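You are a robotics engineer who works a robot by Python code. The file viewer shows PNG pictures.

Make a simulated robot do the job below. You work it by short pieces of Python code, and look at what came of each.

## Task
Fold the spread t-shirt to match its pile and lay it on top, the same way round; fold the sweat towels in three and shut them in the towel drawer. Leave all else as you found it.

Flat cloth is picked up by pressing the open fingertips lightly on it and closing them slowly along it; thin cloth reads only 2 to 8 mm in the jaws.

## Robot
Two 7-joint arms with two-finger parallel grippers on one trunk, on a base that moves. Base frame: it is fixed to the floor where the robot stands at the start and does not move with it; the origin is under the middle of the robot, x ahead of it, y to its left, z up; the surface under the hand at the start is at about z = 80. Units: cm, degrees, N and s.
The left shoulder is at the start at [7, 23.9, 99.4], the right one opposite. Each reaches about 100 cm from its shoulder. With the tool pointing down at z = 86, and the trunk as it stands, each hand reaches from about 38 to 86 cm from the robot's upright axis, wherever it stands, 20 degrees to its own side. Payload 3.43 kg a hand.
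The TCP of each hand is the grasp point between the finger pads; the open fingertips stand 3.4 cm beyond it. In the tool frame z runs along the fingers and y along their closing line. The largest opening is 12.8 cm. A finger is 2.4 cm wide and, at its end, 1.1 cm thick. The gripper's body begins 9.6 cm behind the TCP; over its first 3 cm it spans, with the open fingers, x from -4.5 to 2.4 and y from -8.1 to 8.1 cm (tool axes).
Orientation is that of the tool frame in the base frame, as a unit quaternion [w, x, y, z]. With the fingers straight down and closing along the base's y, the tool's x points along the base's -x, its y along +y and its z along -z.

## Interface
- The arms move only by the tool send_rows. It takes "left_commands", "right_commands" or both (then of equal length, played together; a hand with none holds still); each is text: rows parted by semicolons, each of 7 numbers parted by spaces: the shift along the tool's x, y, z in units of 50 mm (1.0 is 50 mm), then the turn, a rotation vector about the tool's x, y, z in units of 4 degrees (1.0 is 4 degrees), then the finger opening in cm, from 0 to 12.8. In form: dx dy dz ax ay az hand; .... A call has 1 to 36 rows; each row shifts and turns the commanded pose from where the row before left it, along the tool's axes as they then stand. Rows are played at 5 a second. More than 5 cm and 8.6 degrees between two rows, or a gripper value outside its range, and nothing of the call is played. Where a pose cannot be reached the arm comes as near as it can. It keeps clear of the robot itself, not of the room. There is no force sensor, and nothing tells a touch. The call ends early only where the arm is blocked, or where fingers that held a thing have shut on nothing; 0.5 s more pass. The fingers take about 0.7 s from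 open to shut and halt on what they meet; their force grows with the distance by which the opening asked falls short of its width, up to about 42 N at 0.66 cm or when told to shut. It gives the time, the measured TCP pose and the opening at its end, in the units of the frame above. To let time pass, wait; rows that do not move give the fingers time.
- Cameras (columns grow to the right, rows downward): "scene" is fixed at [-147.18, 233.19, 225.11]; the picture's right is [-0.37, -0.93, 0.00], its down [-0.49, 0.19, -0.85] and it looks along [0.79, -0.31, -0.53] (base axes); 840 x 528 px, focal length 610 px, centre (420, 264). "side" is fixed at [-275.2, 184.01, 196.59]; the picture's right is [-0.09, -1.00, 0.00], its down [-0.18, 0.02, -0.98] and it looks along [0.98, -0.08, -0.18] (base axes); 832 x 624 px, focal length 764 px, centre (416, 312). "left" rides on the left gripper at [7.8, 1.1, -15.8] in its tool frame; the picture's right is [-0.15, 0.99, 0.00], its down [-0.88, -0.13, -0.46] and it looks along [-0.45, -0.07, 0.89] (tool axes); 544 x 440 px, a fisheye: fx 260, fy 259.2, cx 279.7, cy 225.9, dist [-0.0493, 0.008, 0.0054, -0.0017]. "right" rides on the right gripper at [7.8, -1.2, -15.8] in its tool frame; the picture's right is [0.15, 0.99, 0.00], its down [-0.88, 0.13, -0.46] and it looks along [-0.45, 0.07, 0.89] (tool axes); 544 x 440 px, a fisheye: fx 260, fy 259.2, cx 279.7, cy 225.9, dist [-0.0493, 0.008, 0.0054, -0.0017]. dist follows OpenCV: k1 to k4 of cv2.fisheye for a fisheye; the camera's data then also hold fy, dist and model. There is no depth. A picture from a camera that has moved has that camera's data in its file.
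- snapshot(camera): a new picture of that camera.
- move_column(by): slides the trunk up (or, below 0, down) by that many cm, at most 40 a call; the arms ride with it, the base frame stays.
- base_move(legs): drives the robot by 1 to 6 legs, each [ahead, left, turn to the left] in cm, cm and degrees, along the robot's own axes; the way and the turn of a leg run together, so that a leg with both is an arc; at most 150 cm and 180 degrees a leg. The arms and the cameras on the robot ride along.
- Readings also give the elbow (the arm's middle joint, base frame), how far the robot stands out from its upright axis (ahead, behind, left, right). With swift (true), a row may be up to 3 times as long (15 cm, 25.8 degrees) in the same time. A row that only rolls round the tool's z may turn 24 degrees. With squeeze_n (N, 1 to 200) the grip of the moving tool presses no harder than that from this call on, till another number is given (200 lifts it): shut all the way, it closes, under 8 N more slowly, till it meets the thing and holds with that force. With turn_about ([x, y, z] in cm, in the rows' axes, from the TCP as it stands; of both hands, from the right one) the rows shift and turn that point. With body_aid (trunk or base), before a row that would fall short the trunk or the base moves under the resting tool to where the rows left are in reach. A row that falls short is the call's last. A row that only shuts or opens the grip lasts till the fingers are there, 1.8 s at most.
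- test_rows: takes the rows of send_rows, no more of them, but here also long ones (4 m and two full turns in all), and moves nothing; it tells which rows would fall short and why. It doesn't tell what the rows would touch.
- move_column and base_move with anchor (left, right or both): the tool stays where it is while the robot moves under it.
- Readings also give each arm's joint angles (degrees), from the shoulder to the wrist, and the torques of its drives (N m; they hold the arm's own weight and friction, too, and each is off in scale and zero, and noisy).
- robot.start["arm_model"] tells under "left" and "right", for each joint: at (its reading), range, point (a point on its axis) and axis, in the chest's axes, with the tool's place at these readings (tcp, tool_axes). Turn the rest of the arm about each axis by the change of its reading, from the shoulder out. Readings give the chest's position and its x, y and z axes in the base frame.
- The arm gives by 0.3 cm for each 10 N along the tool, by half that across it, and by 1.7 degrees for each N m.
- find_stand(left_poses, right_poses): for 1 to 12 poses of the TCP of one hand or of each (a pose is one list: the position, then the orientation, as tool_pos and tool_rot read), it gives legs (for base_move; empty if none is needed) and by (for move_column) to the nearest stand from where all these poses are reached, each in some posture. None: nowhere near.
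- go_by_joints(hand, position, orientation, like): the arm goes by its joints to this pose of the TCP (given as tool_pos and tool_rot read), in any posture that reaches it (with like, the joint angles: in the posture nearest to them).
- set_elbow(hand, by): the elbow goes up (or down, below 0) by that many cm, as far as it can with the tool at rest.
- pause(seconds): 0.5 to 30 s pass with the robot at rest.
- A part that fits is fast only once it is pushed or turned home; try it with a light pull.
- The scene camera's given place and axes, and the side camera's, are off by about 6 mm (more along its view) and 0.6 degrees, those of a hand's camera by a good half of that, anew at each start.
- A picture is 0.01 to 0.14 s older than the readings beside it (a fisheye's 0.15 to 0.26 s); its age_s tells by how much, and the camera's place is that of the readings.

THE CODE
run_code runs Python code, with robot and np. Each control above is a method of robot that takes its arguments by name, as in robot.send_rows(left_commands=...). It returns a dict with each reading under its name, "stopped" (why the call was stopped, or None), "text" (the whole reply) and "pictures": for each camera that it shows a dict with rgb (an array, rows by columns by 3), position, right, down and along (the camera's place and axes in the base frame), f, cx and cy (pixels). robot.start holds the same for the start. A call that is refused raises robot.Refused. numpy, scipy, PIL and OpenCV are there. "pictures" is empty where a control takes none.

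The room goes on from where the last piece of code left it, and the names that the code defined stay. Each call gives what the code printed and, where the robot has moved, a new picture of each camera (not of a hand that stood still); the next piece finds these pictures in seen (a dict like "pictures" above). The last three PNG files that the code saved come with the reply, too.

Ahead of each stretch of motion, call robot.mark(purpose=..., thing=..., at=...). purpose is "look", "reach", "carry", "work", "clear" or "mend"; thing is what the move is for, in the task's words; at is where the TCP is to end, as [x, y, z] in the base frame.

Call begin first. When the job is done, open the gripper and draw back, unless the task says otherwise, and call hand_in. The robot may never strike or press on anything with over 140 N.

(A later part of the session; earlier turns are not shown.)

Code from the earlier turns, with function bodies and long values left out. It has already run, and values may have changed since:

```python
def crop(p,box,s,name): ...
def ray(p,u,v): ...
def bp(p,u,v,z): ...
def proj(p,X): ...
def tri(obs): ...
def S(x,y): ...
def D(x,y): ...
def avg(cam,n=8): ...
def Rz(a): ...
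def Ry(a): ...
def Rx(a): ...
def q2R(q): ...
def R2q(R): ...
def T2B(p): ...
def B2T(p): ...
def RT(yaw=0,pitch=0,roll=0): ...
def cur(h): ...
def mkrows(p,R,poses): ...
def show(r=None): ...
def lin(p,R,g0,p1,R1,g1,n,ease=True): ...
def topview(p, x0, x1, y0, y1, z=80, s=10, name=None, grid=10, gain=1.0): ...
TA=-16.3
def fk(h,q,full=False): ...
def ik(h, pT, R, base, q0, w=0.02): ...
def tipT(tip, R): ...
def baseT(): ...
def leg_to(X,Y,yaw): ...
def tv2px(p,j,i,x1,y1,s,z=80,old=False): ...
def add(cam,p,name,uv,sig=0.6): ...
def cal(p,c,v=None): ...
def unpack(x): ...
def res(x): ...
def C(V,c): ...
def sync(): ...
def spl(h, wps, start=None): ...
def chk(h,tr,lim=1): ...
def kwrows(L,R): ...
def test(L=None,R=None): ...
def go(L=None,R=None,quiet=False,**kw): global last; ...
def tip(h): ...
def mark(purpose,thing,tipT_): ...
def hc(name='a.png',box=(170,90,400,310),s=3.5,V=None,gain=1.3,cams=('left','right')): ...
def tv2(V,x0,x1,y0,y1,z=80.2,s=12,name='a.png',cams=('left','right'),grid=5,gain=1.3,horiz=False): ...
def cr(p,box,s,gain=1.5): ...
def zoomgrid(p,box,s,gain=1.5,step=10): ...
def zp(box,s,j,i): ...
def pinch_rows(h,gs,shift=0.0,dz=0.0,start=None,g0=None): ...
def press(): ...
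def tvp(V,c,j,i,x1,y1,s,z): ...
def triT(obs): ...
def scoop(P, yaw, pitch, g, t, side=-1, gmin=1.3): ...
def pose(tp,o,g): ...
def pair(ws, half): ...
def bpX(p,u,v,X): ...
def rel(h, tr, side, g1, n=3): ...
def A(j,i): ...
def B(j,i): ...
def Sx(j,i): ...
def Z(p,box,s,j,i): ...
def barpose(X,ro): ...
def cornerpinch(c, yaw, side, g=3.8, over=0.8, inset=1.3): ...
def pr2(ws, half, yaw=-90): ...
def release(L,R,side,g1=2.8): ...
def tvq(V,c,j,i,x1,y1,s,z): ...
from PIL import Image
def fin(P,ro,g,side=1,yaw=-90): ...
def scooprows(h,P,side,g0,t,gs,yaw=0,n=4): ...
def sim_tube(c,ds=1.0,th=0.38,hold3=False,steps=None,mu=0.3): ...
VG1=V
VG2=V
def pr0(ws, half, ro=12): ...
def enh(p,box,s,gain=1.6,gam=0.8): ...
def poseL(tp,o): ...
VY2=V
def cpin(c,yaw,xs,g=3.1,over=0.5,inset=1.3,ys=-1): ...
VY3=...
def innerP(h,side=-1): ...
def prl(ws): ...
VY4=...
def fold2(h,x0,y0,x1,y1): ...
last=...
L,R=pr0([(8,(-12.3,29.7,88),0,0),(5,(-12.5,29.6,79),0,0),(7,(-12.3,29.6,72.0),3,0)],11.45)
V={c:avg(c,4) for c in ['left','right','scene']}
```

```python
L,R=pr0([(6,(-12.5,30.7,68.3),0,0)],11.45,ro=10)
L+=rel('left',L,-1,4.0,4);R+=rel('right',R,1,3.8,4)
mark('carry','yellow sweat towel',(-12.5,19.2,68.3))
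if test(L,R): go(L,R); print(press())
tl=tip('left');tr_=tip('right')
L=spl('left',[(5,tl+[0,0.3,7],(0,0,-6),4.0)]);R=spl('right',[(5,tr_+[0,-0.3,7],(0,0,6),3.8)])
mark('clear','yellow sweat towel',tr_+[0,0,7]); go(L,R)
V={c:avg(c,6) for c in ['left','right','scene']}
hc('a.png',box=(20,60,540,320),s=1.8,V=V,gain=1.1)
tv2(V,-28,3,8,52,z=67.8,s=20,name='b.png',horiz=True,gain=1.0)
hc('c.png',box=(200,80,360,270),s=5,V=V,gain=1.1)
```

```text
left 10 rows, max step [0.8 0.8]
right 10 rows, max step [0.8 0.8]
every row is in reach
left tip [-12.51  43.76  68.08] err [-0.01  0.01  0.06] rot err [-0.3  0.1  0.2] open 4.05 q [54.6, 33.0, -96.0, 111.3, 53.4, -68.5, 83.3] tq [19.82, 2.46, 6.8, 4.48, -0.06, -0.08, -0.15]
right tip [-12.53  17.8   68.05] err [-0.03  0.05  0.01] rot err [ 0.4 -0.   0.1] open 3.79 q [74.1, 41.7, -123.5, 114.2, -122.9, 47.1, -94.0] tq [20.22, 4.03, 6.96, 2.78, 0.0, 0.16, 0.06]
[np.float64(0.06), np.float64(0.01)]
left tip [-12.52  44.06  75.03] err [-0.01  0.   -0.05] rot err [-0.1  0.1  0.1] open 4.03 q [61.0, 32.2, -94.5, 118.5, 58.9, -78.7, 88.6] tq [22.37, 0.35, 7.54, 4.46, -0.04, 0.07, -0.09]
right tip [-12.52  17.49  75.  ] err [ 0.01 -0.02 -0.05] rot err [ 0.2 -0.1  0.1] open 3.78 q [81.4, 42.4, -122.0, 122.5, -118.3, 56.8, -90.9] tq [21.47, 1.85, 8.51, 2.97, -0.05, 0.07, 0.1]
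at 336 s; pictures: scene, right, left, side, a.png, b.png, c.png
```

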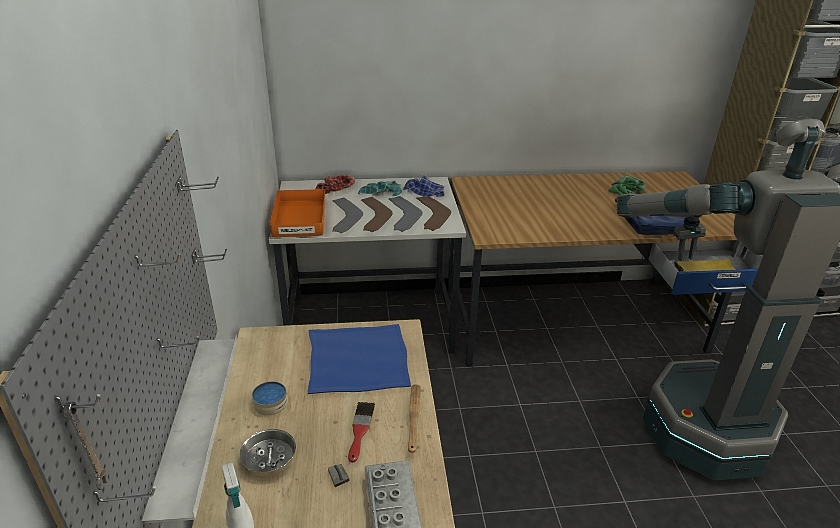

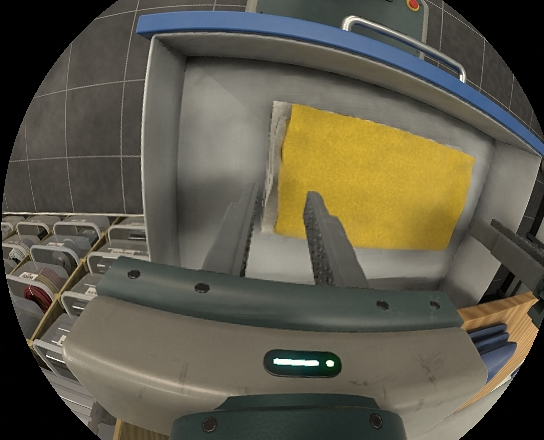

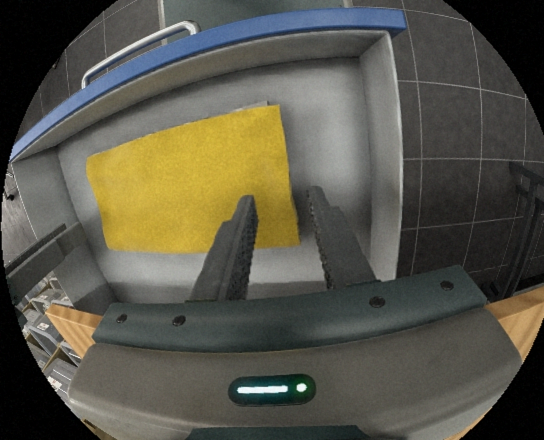

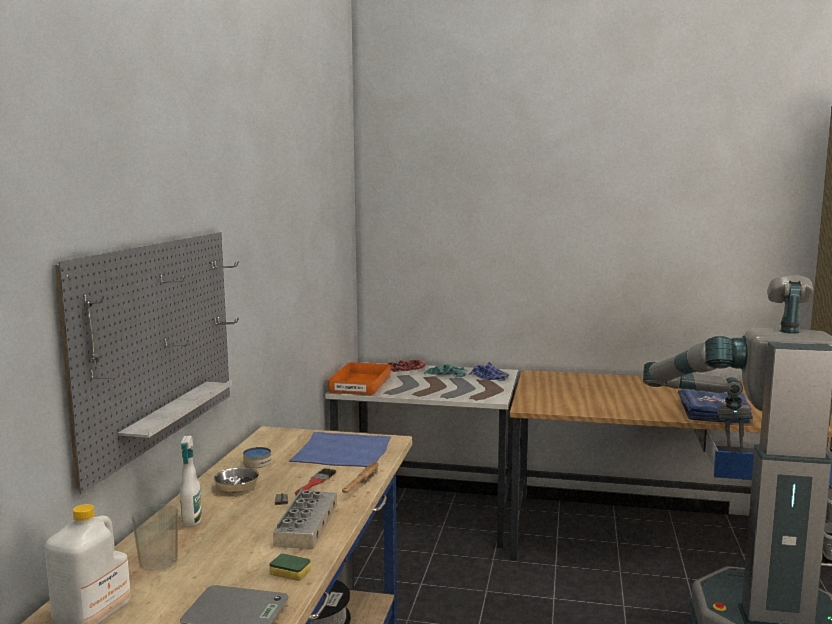

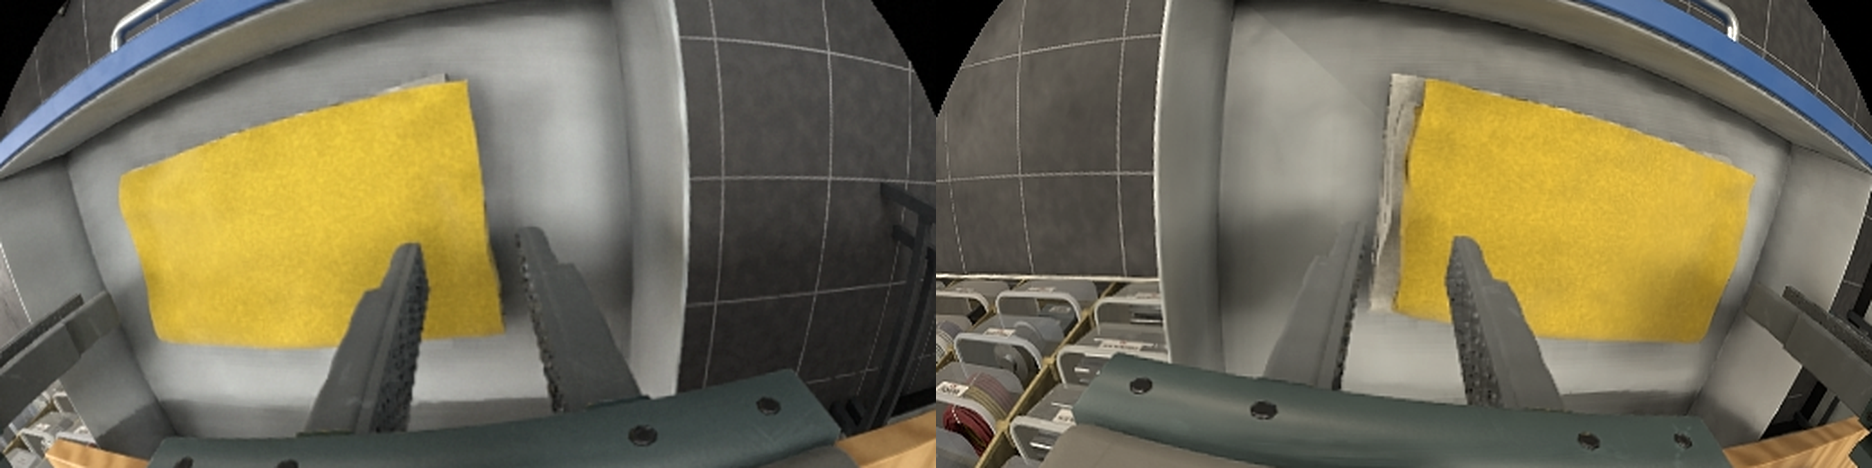

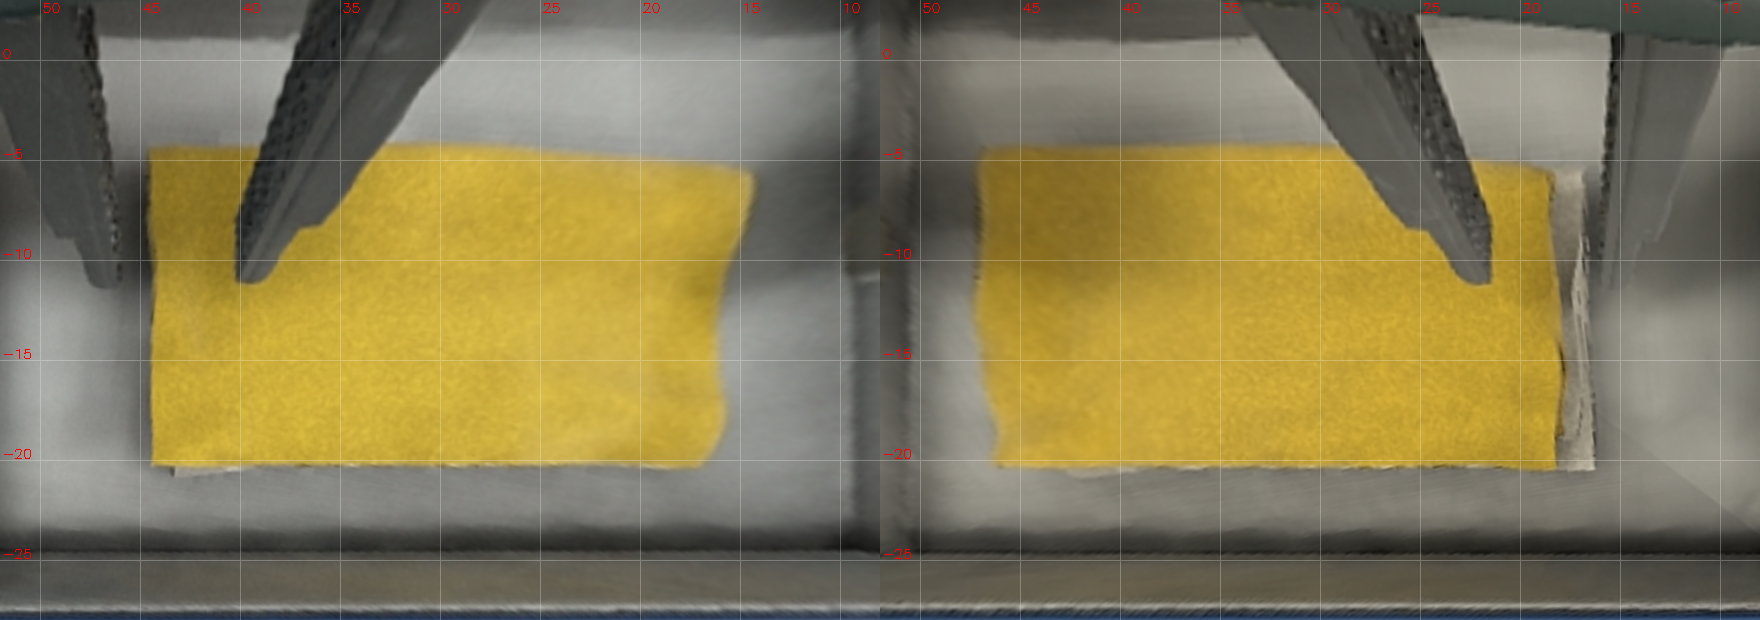

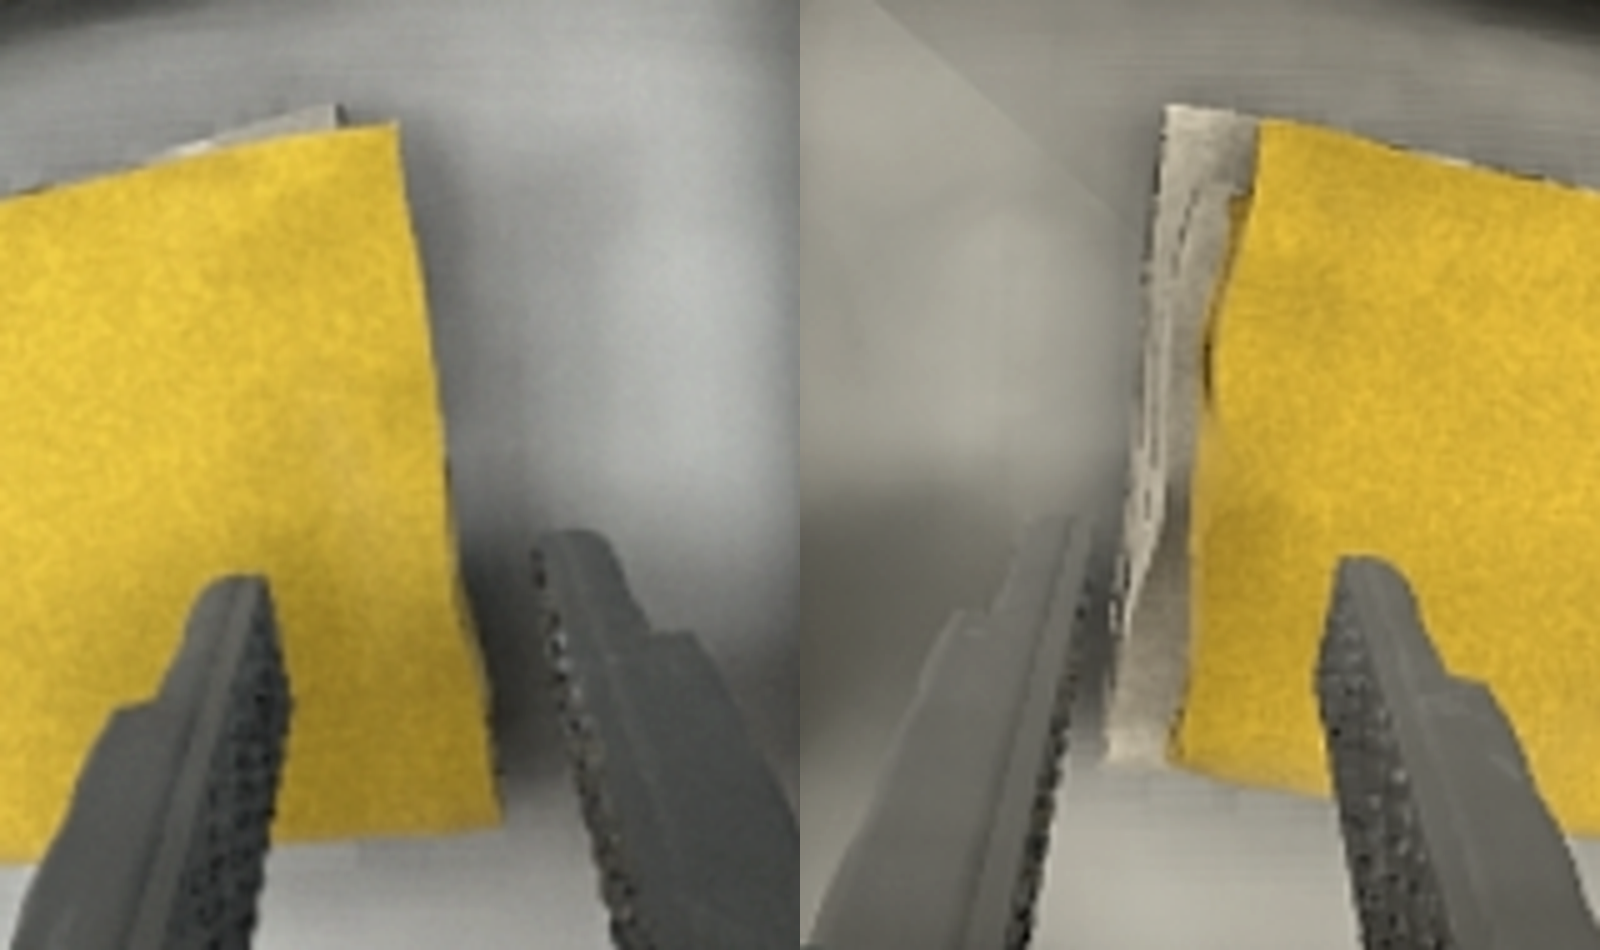

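```python
Image.fromarray(np.hstack([enh(VY2['left'],(250,55,380,210),7,1.3,0.8),enh(VY3['left'],(345,140,505,295),7,1.3,0.8)[:,:1000]])).save('a.png')
Image.fromarray(np.hstack([enh(VY4['left'],(185,80,285,170),9,1.3,0.8),enh(VG1['left'],(95,245,155,310),810/65,1.3,0.8)[:810]])).save('b.png')
Image.fromarray(np.hstack([enh(VG2['side'],(675,365,735,405),14,1.6,0.8),enh(VG2['scene'],(600,165,660,205),14,1.8,0.8)])).save('c.png')
```

```text
at 336 s; pictures: a.png, b.png, c.png
```

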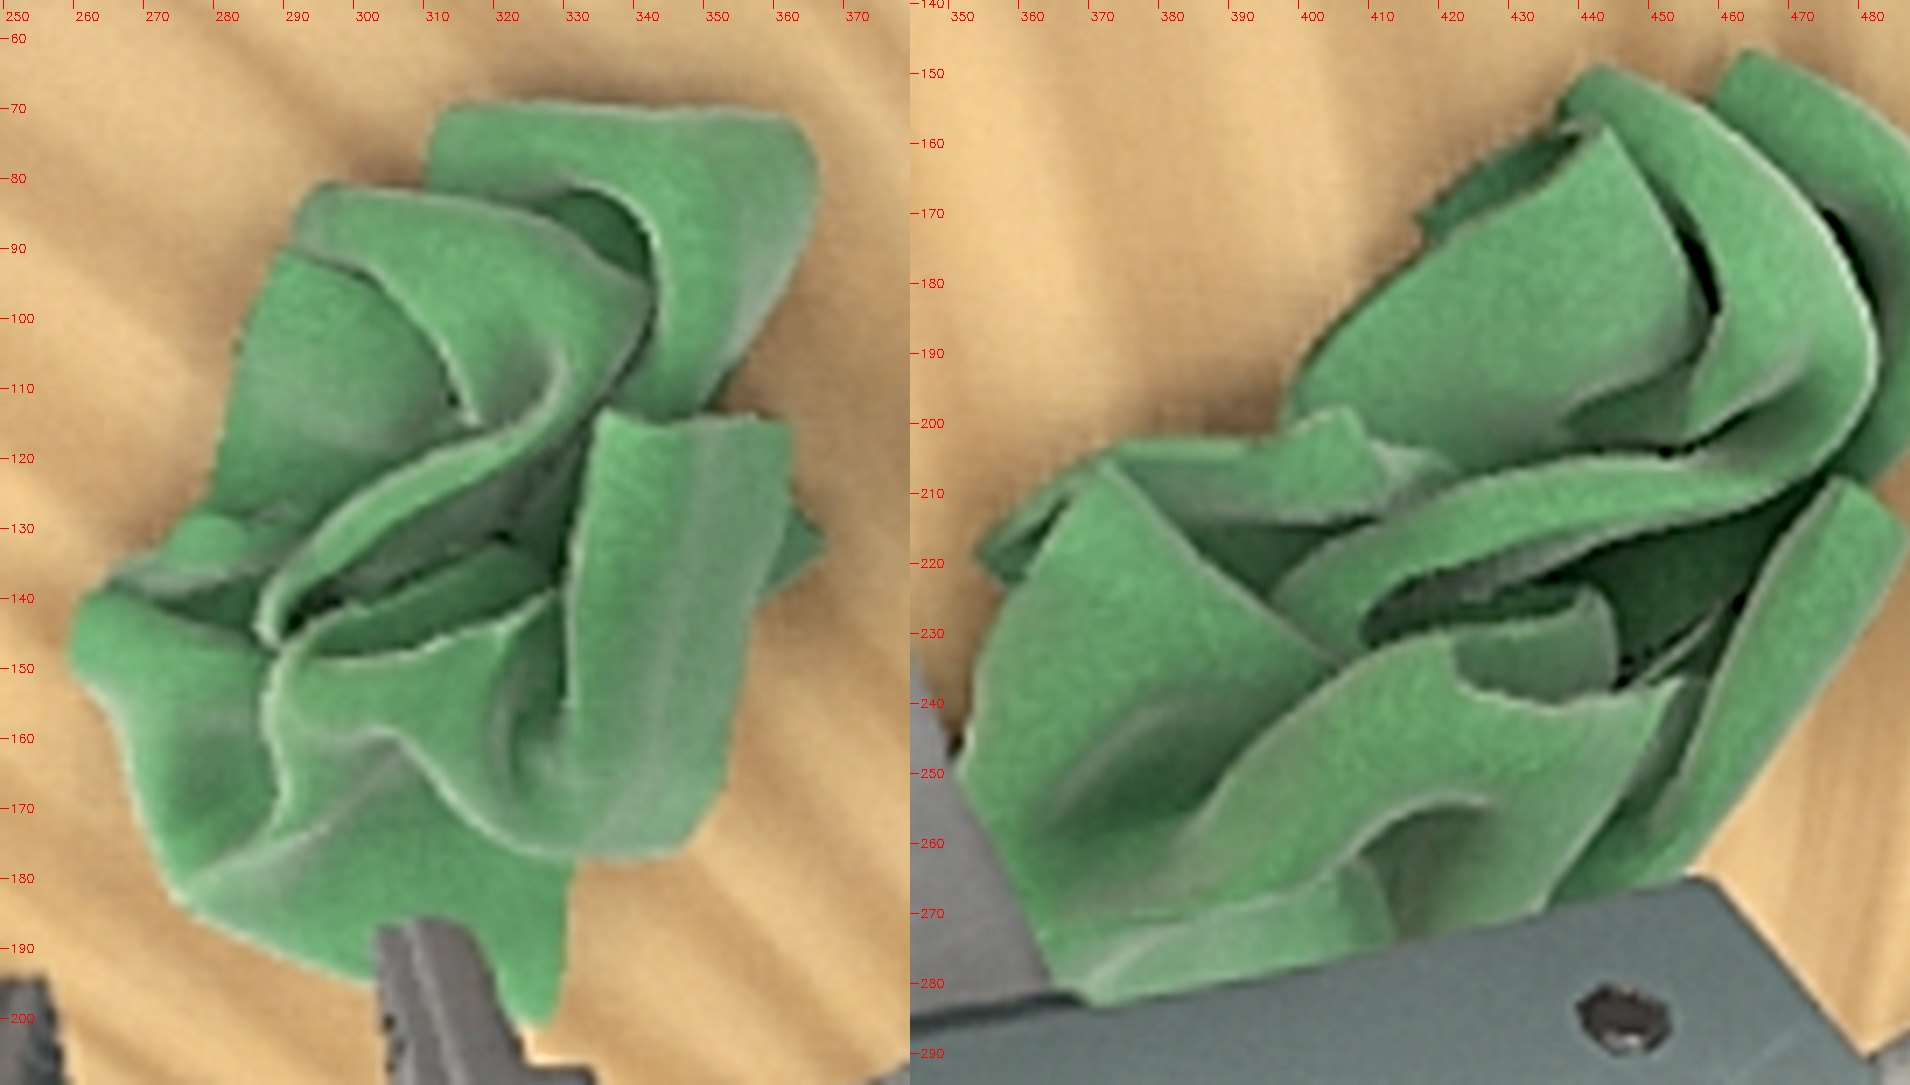

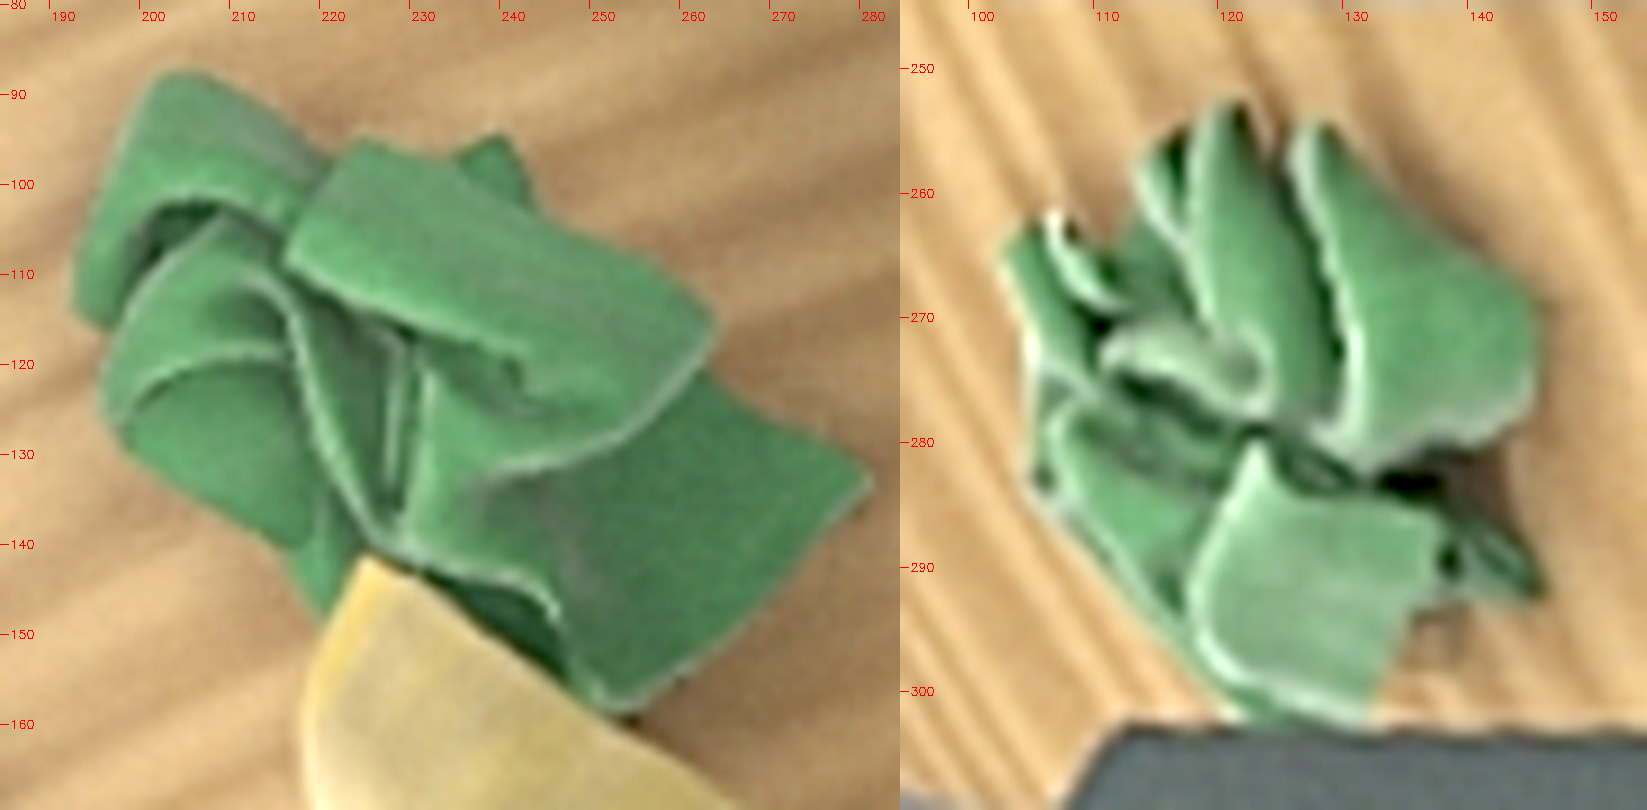

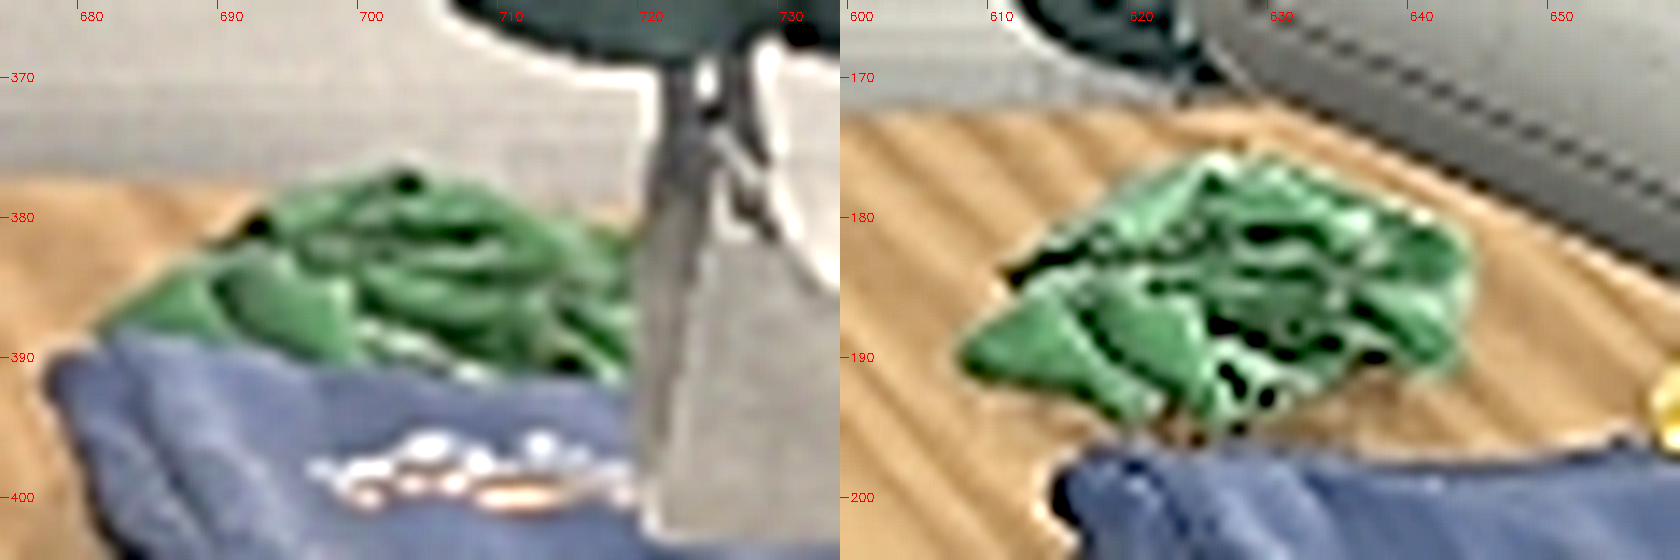

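```python
L=spl('left',[(6,(-12,46,91),(-12,0,-2),3.6),(7,(-10,52,101),(-45,0,0),3.6)])
R=spl('right',[(6,(-11,17,91),(-12,3,3),3.8),(7,(8,17,97),(-50,8,8),4.0)])
if test(L,R):
    mark('reach','green sweat towel',(56,54,83)); go(L,R)
    last=robot.base_move(legs=[leg_to(-35,72,0),[24,2,0]]); sync(); show()
V={c:avg(c,16) for c in ['left','right']}; VG4=V
Image.fromarray(enh(V['right'],(150,70,370,290),6,1.4,0.8)).save('a.png')
tv2(V,44,72,32,64,z=83,s=28,name='b.png',horiz=True,gain=1.5)
```

```text
left 13 rows, max step [3.3 5.8]
right 13 rows, max step [3.5 6.7]
every row is in reach
left tip [ -9.99  52.05 101.02] err [0.01 0.06 0.02] rot err [-0.1  0.1 -0.2] open 3.73 q [87.7, 40.4, -82.0, 128.7, 92.5, -96.0, 42.8] tq [22.24, -0.28, 8.24, 0.12, -0.06, -0.07, -0.11]
right tip [ 8.   17.02 96.99] err [ 0.01  0.02 -0.  ] rot err [ 0.1  0.1 -0.1] open 3.78 q [101.8, 37.3, -109.5, 105.9, -95.4, 72.4, -60.8] tq [26.69, -1.18, 10.41, -0.85, -0.4, 0.21, 0.11]
left T [ 35.97  89.09 104.33] ypr [-46.    0.1  -0.1] open 3.73 q [87.7, 40.3, -82.0, 128.6, 92.4, -96.0, 42.8] elbT [ 31. 123. 124.]
right T [ 52.74  53.86 100.24] ypr [-51.    7.9   7.9] open 3.78 q [101.8, 37.3, -109.5, 105.9, -95.5, 72.3, -60.7] elbT [ 31.  26. 132.]
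t 344.0 stopped None baseT [-10.5  73.8] -0.6 chest z 125.37
at 344 s; pictures: scene, right, left, side, a.png, b.png
```

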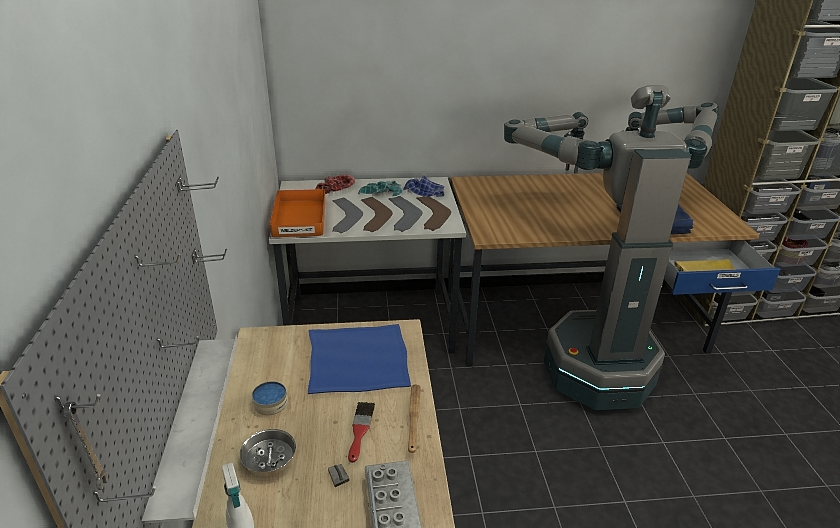

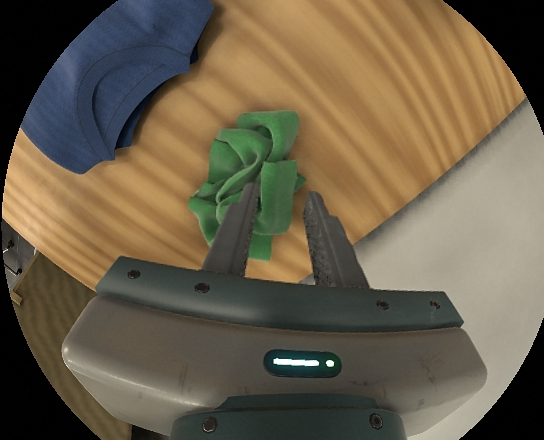

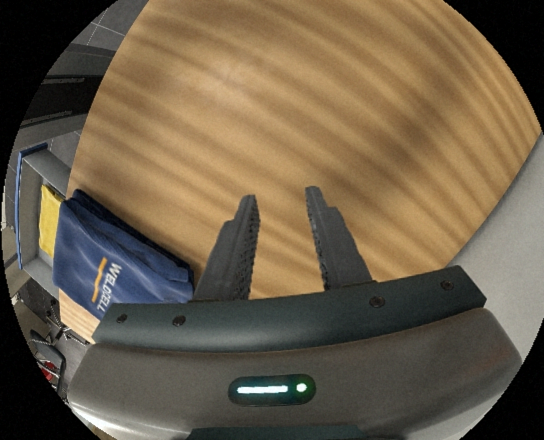

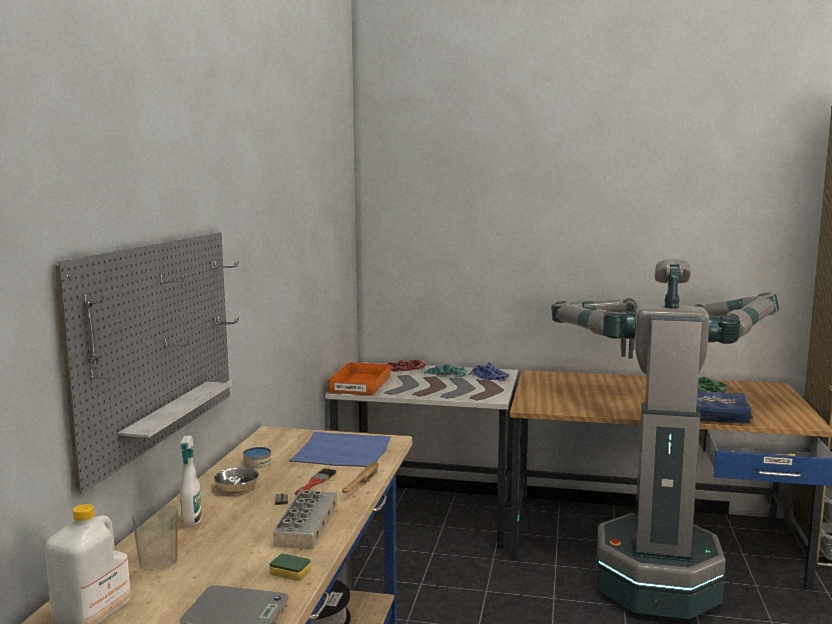

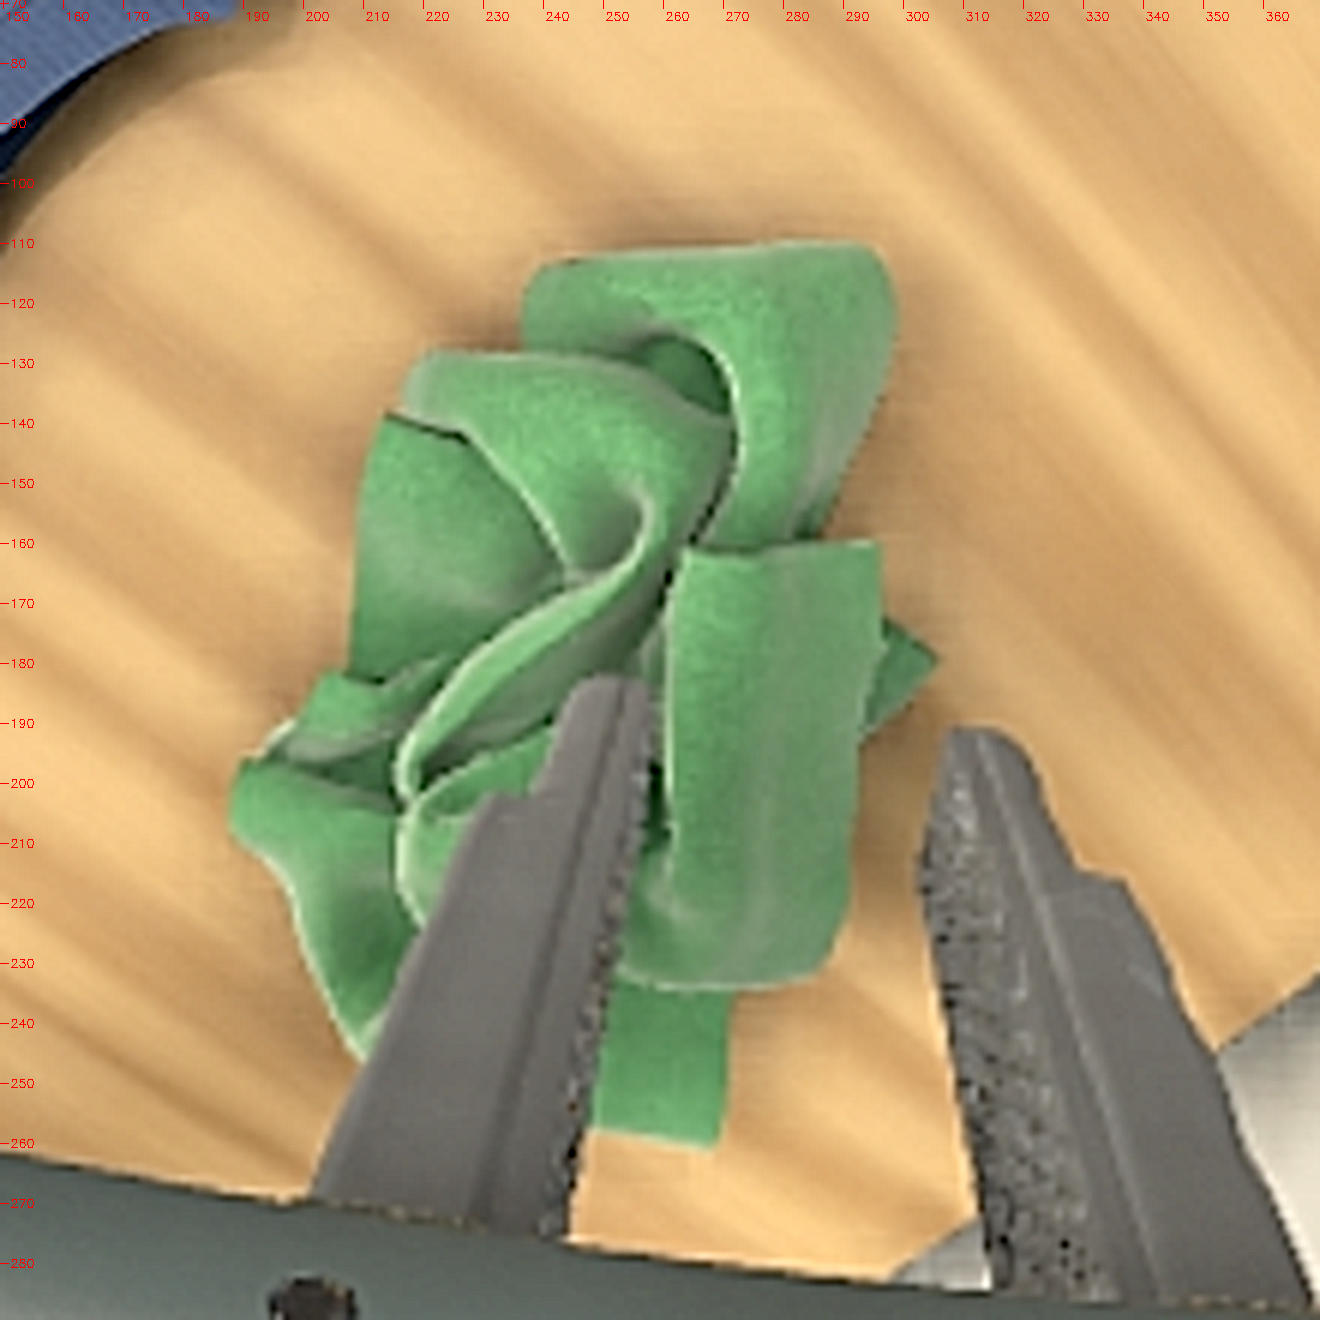

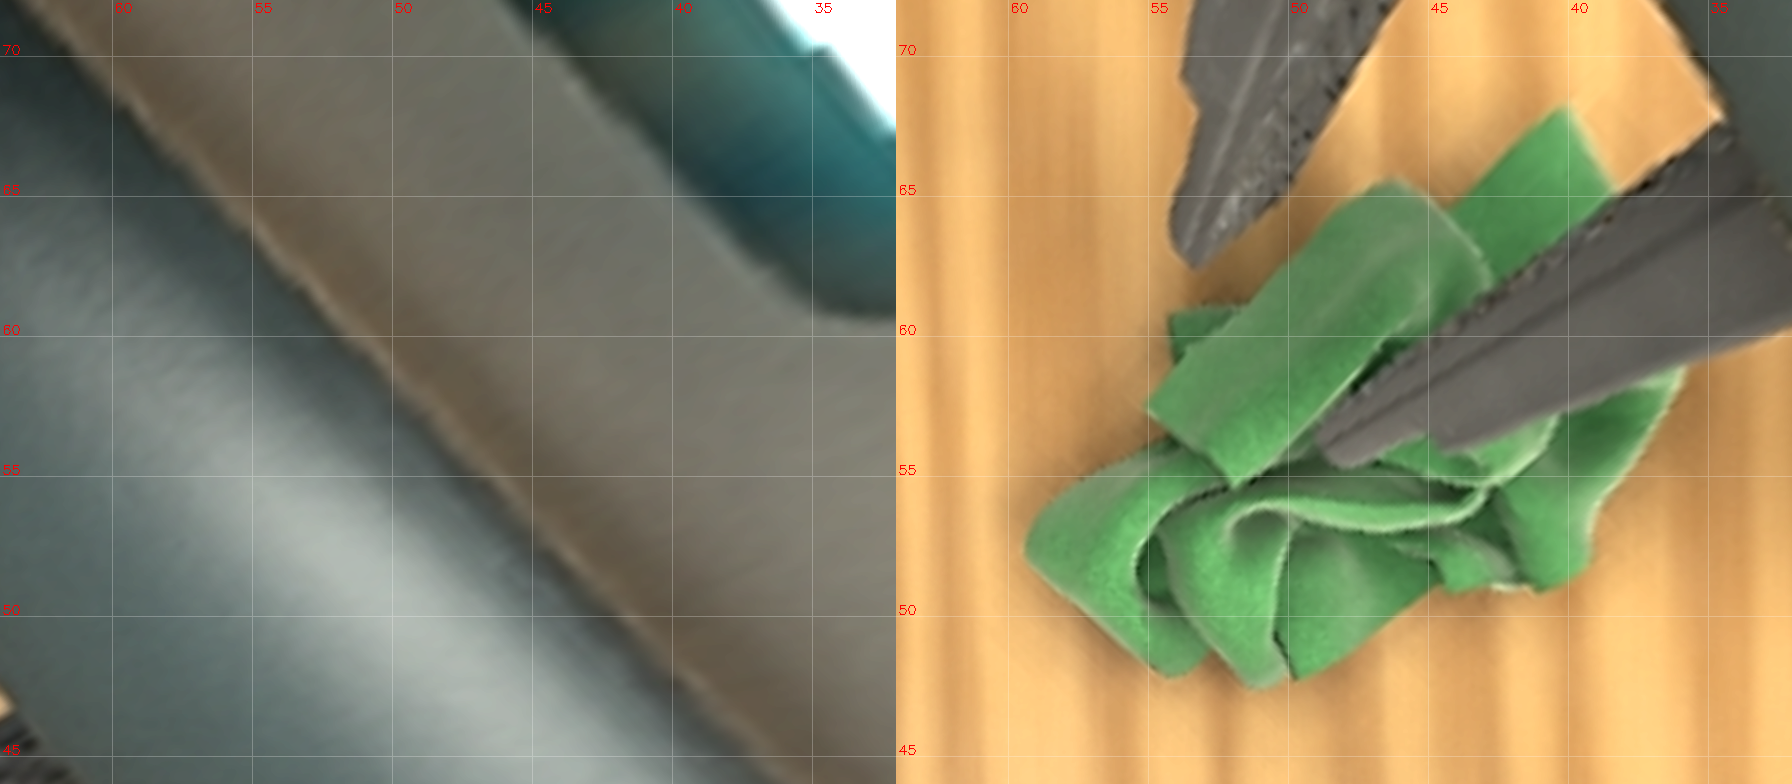

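```python
o=(-47,0,-10); g0=6.6
y=(Rz(-TA)@RT(*o))[:,1]; P=np.array([55.6,50.25,83.3]); tp=P+y*g0/2; print(tp)
R=spl('right',[(6,tp+[0,0,5],o,g0),(5,tp,o,g0)])
if test(None,R):
    go(None,R); print(press())
    V={c:avg(c,8) for c in ['right']}
    Image.fromarray(enh(V['right'],(160,60,400,290),5,1.4,0.8)).save('a.png')
```

```text
[57.97680123 52.466403   82.72696101]
right 11 rows, max step [2.2 4.2]
every row is in reach
right tip [57.94 52.48 82.78] err [-0.04  0.02  0.05] rot err [-0.1 -0.   0.2] open 6.59 q [86.8, 22.5, -111.1, 68.9, -84.5, 78.0, -87.9] tq [29.98, 0.35, 9.21, -1.53, -0.21, 0.29, 0.18]
[np.float64(0.06), np.float64(0.05)]
at 347 s; pictures: scene, right, side, a.png
```

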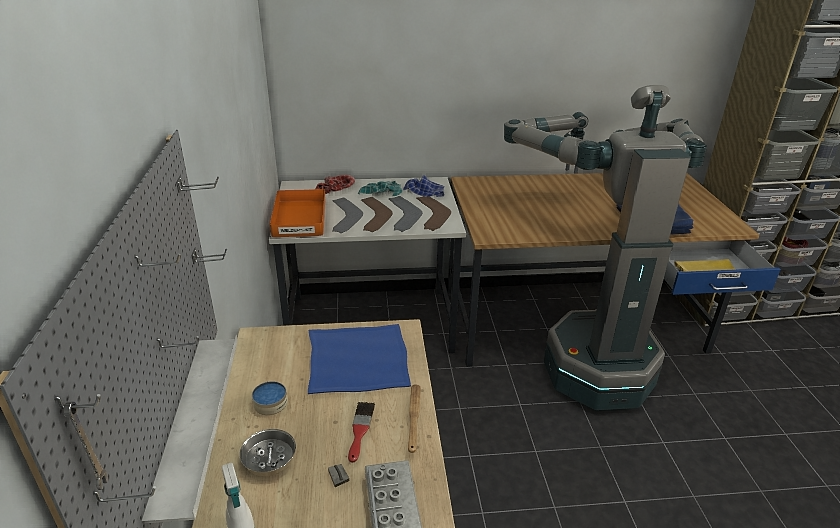

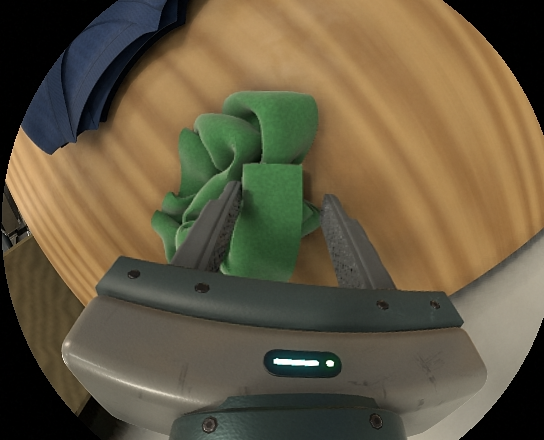

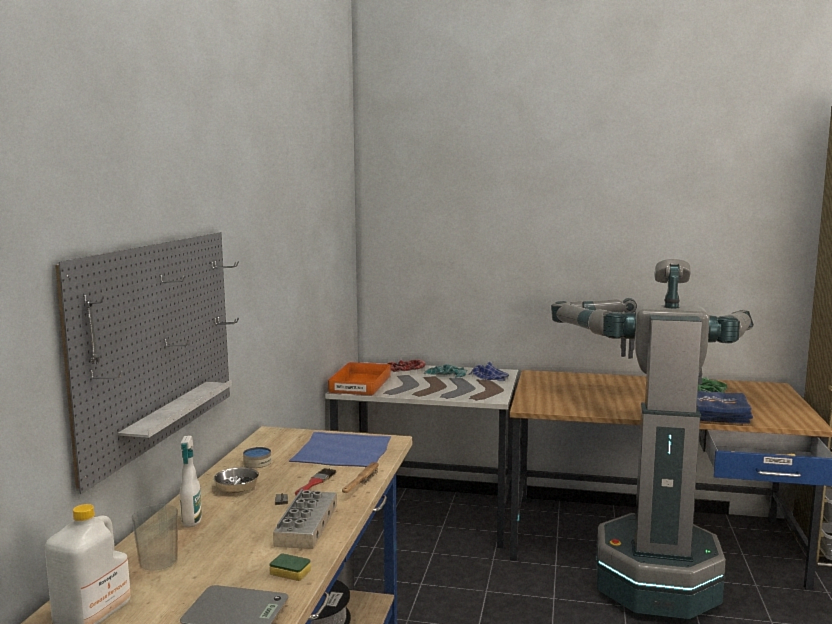

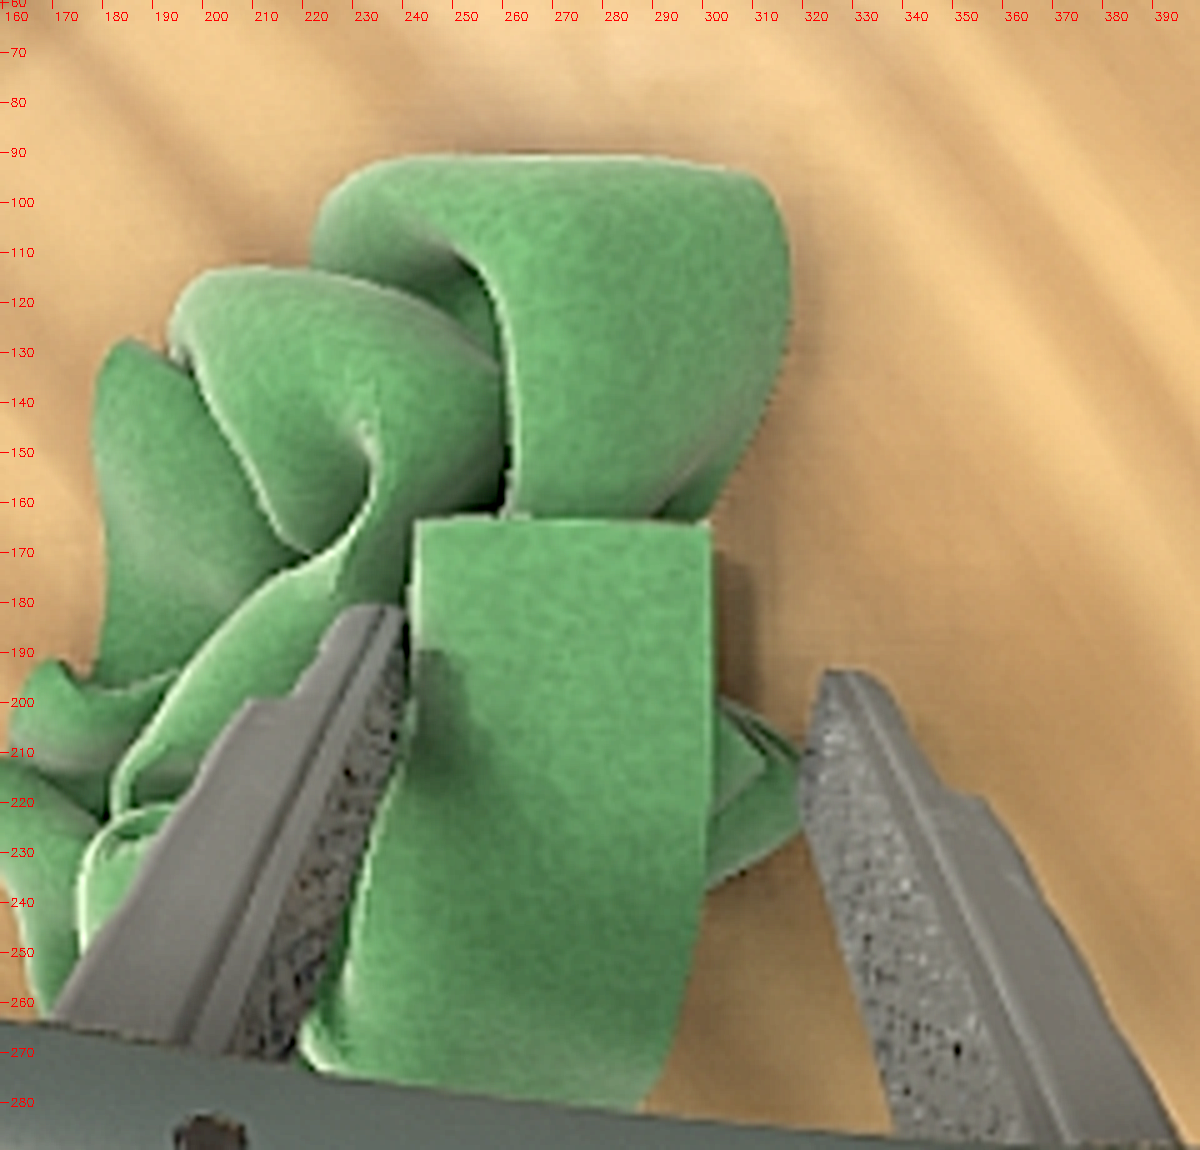

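```python
gs=[5.6,4.6,3.6,2.6,1.6,0,0]
R=pinch_rows('right',gs,-1,dz=-0.4)
R=[(p+[0,0,-0.08*i],Rm,g) for i,(p,Rm,g) in enumerate(R)]
if test(None,R):
    go(None,R); print(press())
    V={c:avg(c,6) for c in ['right']}
    Image.fromarray(enh(V['right'],(160,60,400,290),5,1.4,0.8)).save('a.png')
```

```text
right 7 rows, max step [0.6 0. ]
every row is in reach
right tip [55.83 50.47 82.45] err [-0.01  0.    0.09] rot err [-0.1  0.1  0.2] open 0.88 q [87.9, 26.2, -113.1, 75.0, -84.9, 76.3, -85.7] tq [29.21, 0.62, 9.5, -1.15, -0.11, 0.55, 0.03]
[np.float64(0.07), np.float64(0.09)]
at 348 s; pictures: scene, right, side, a.png
```

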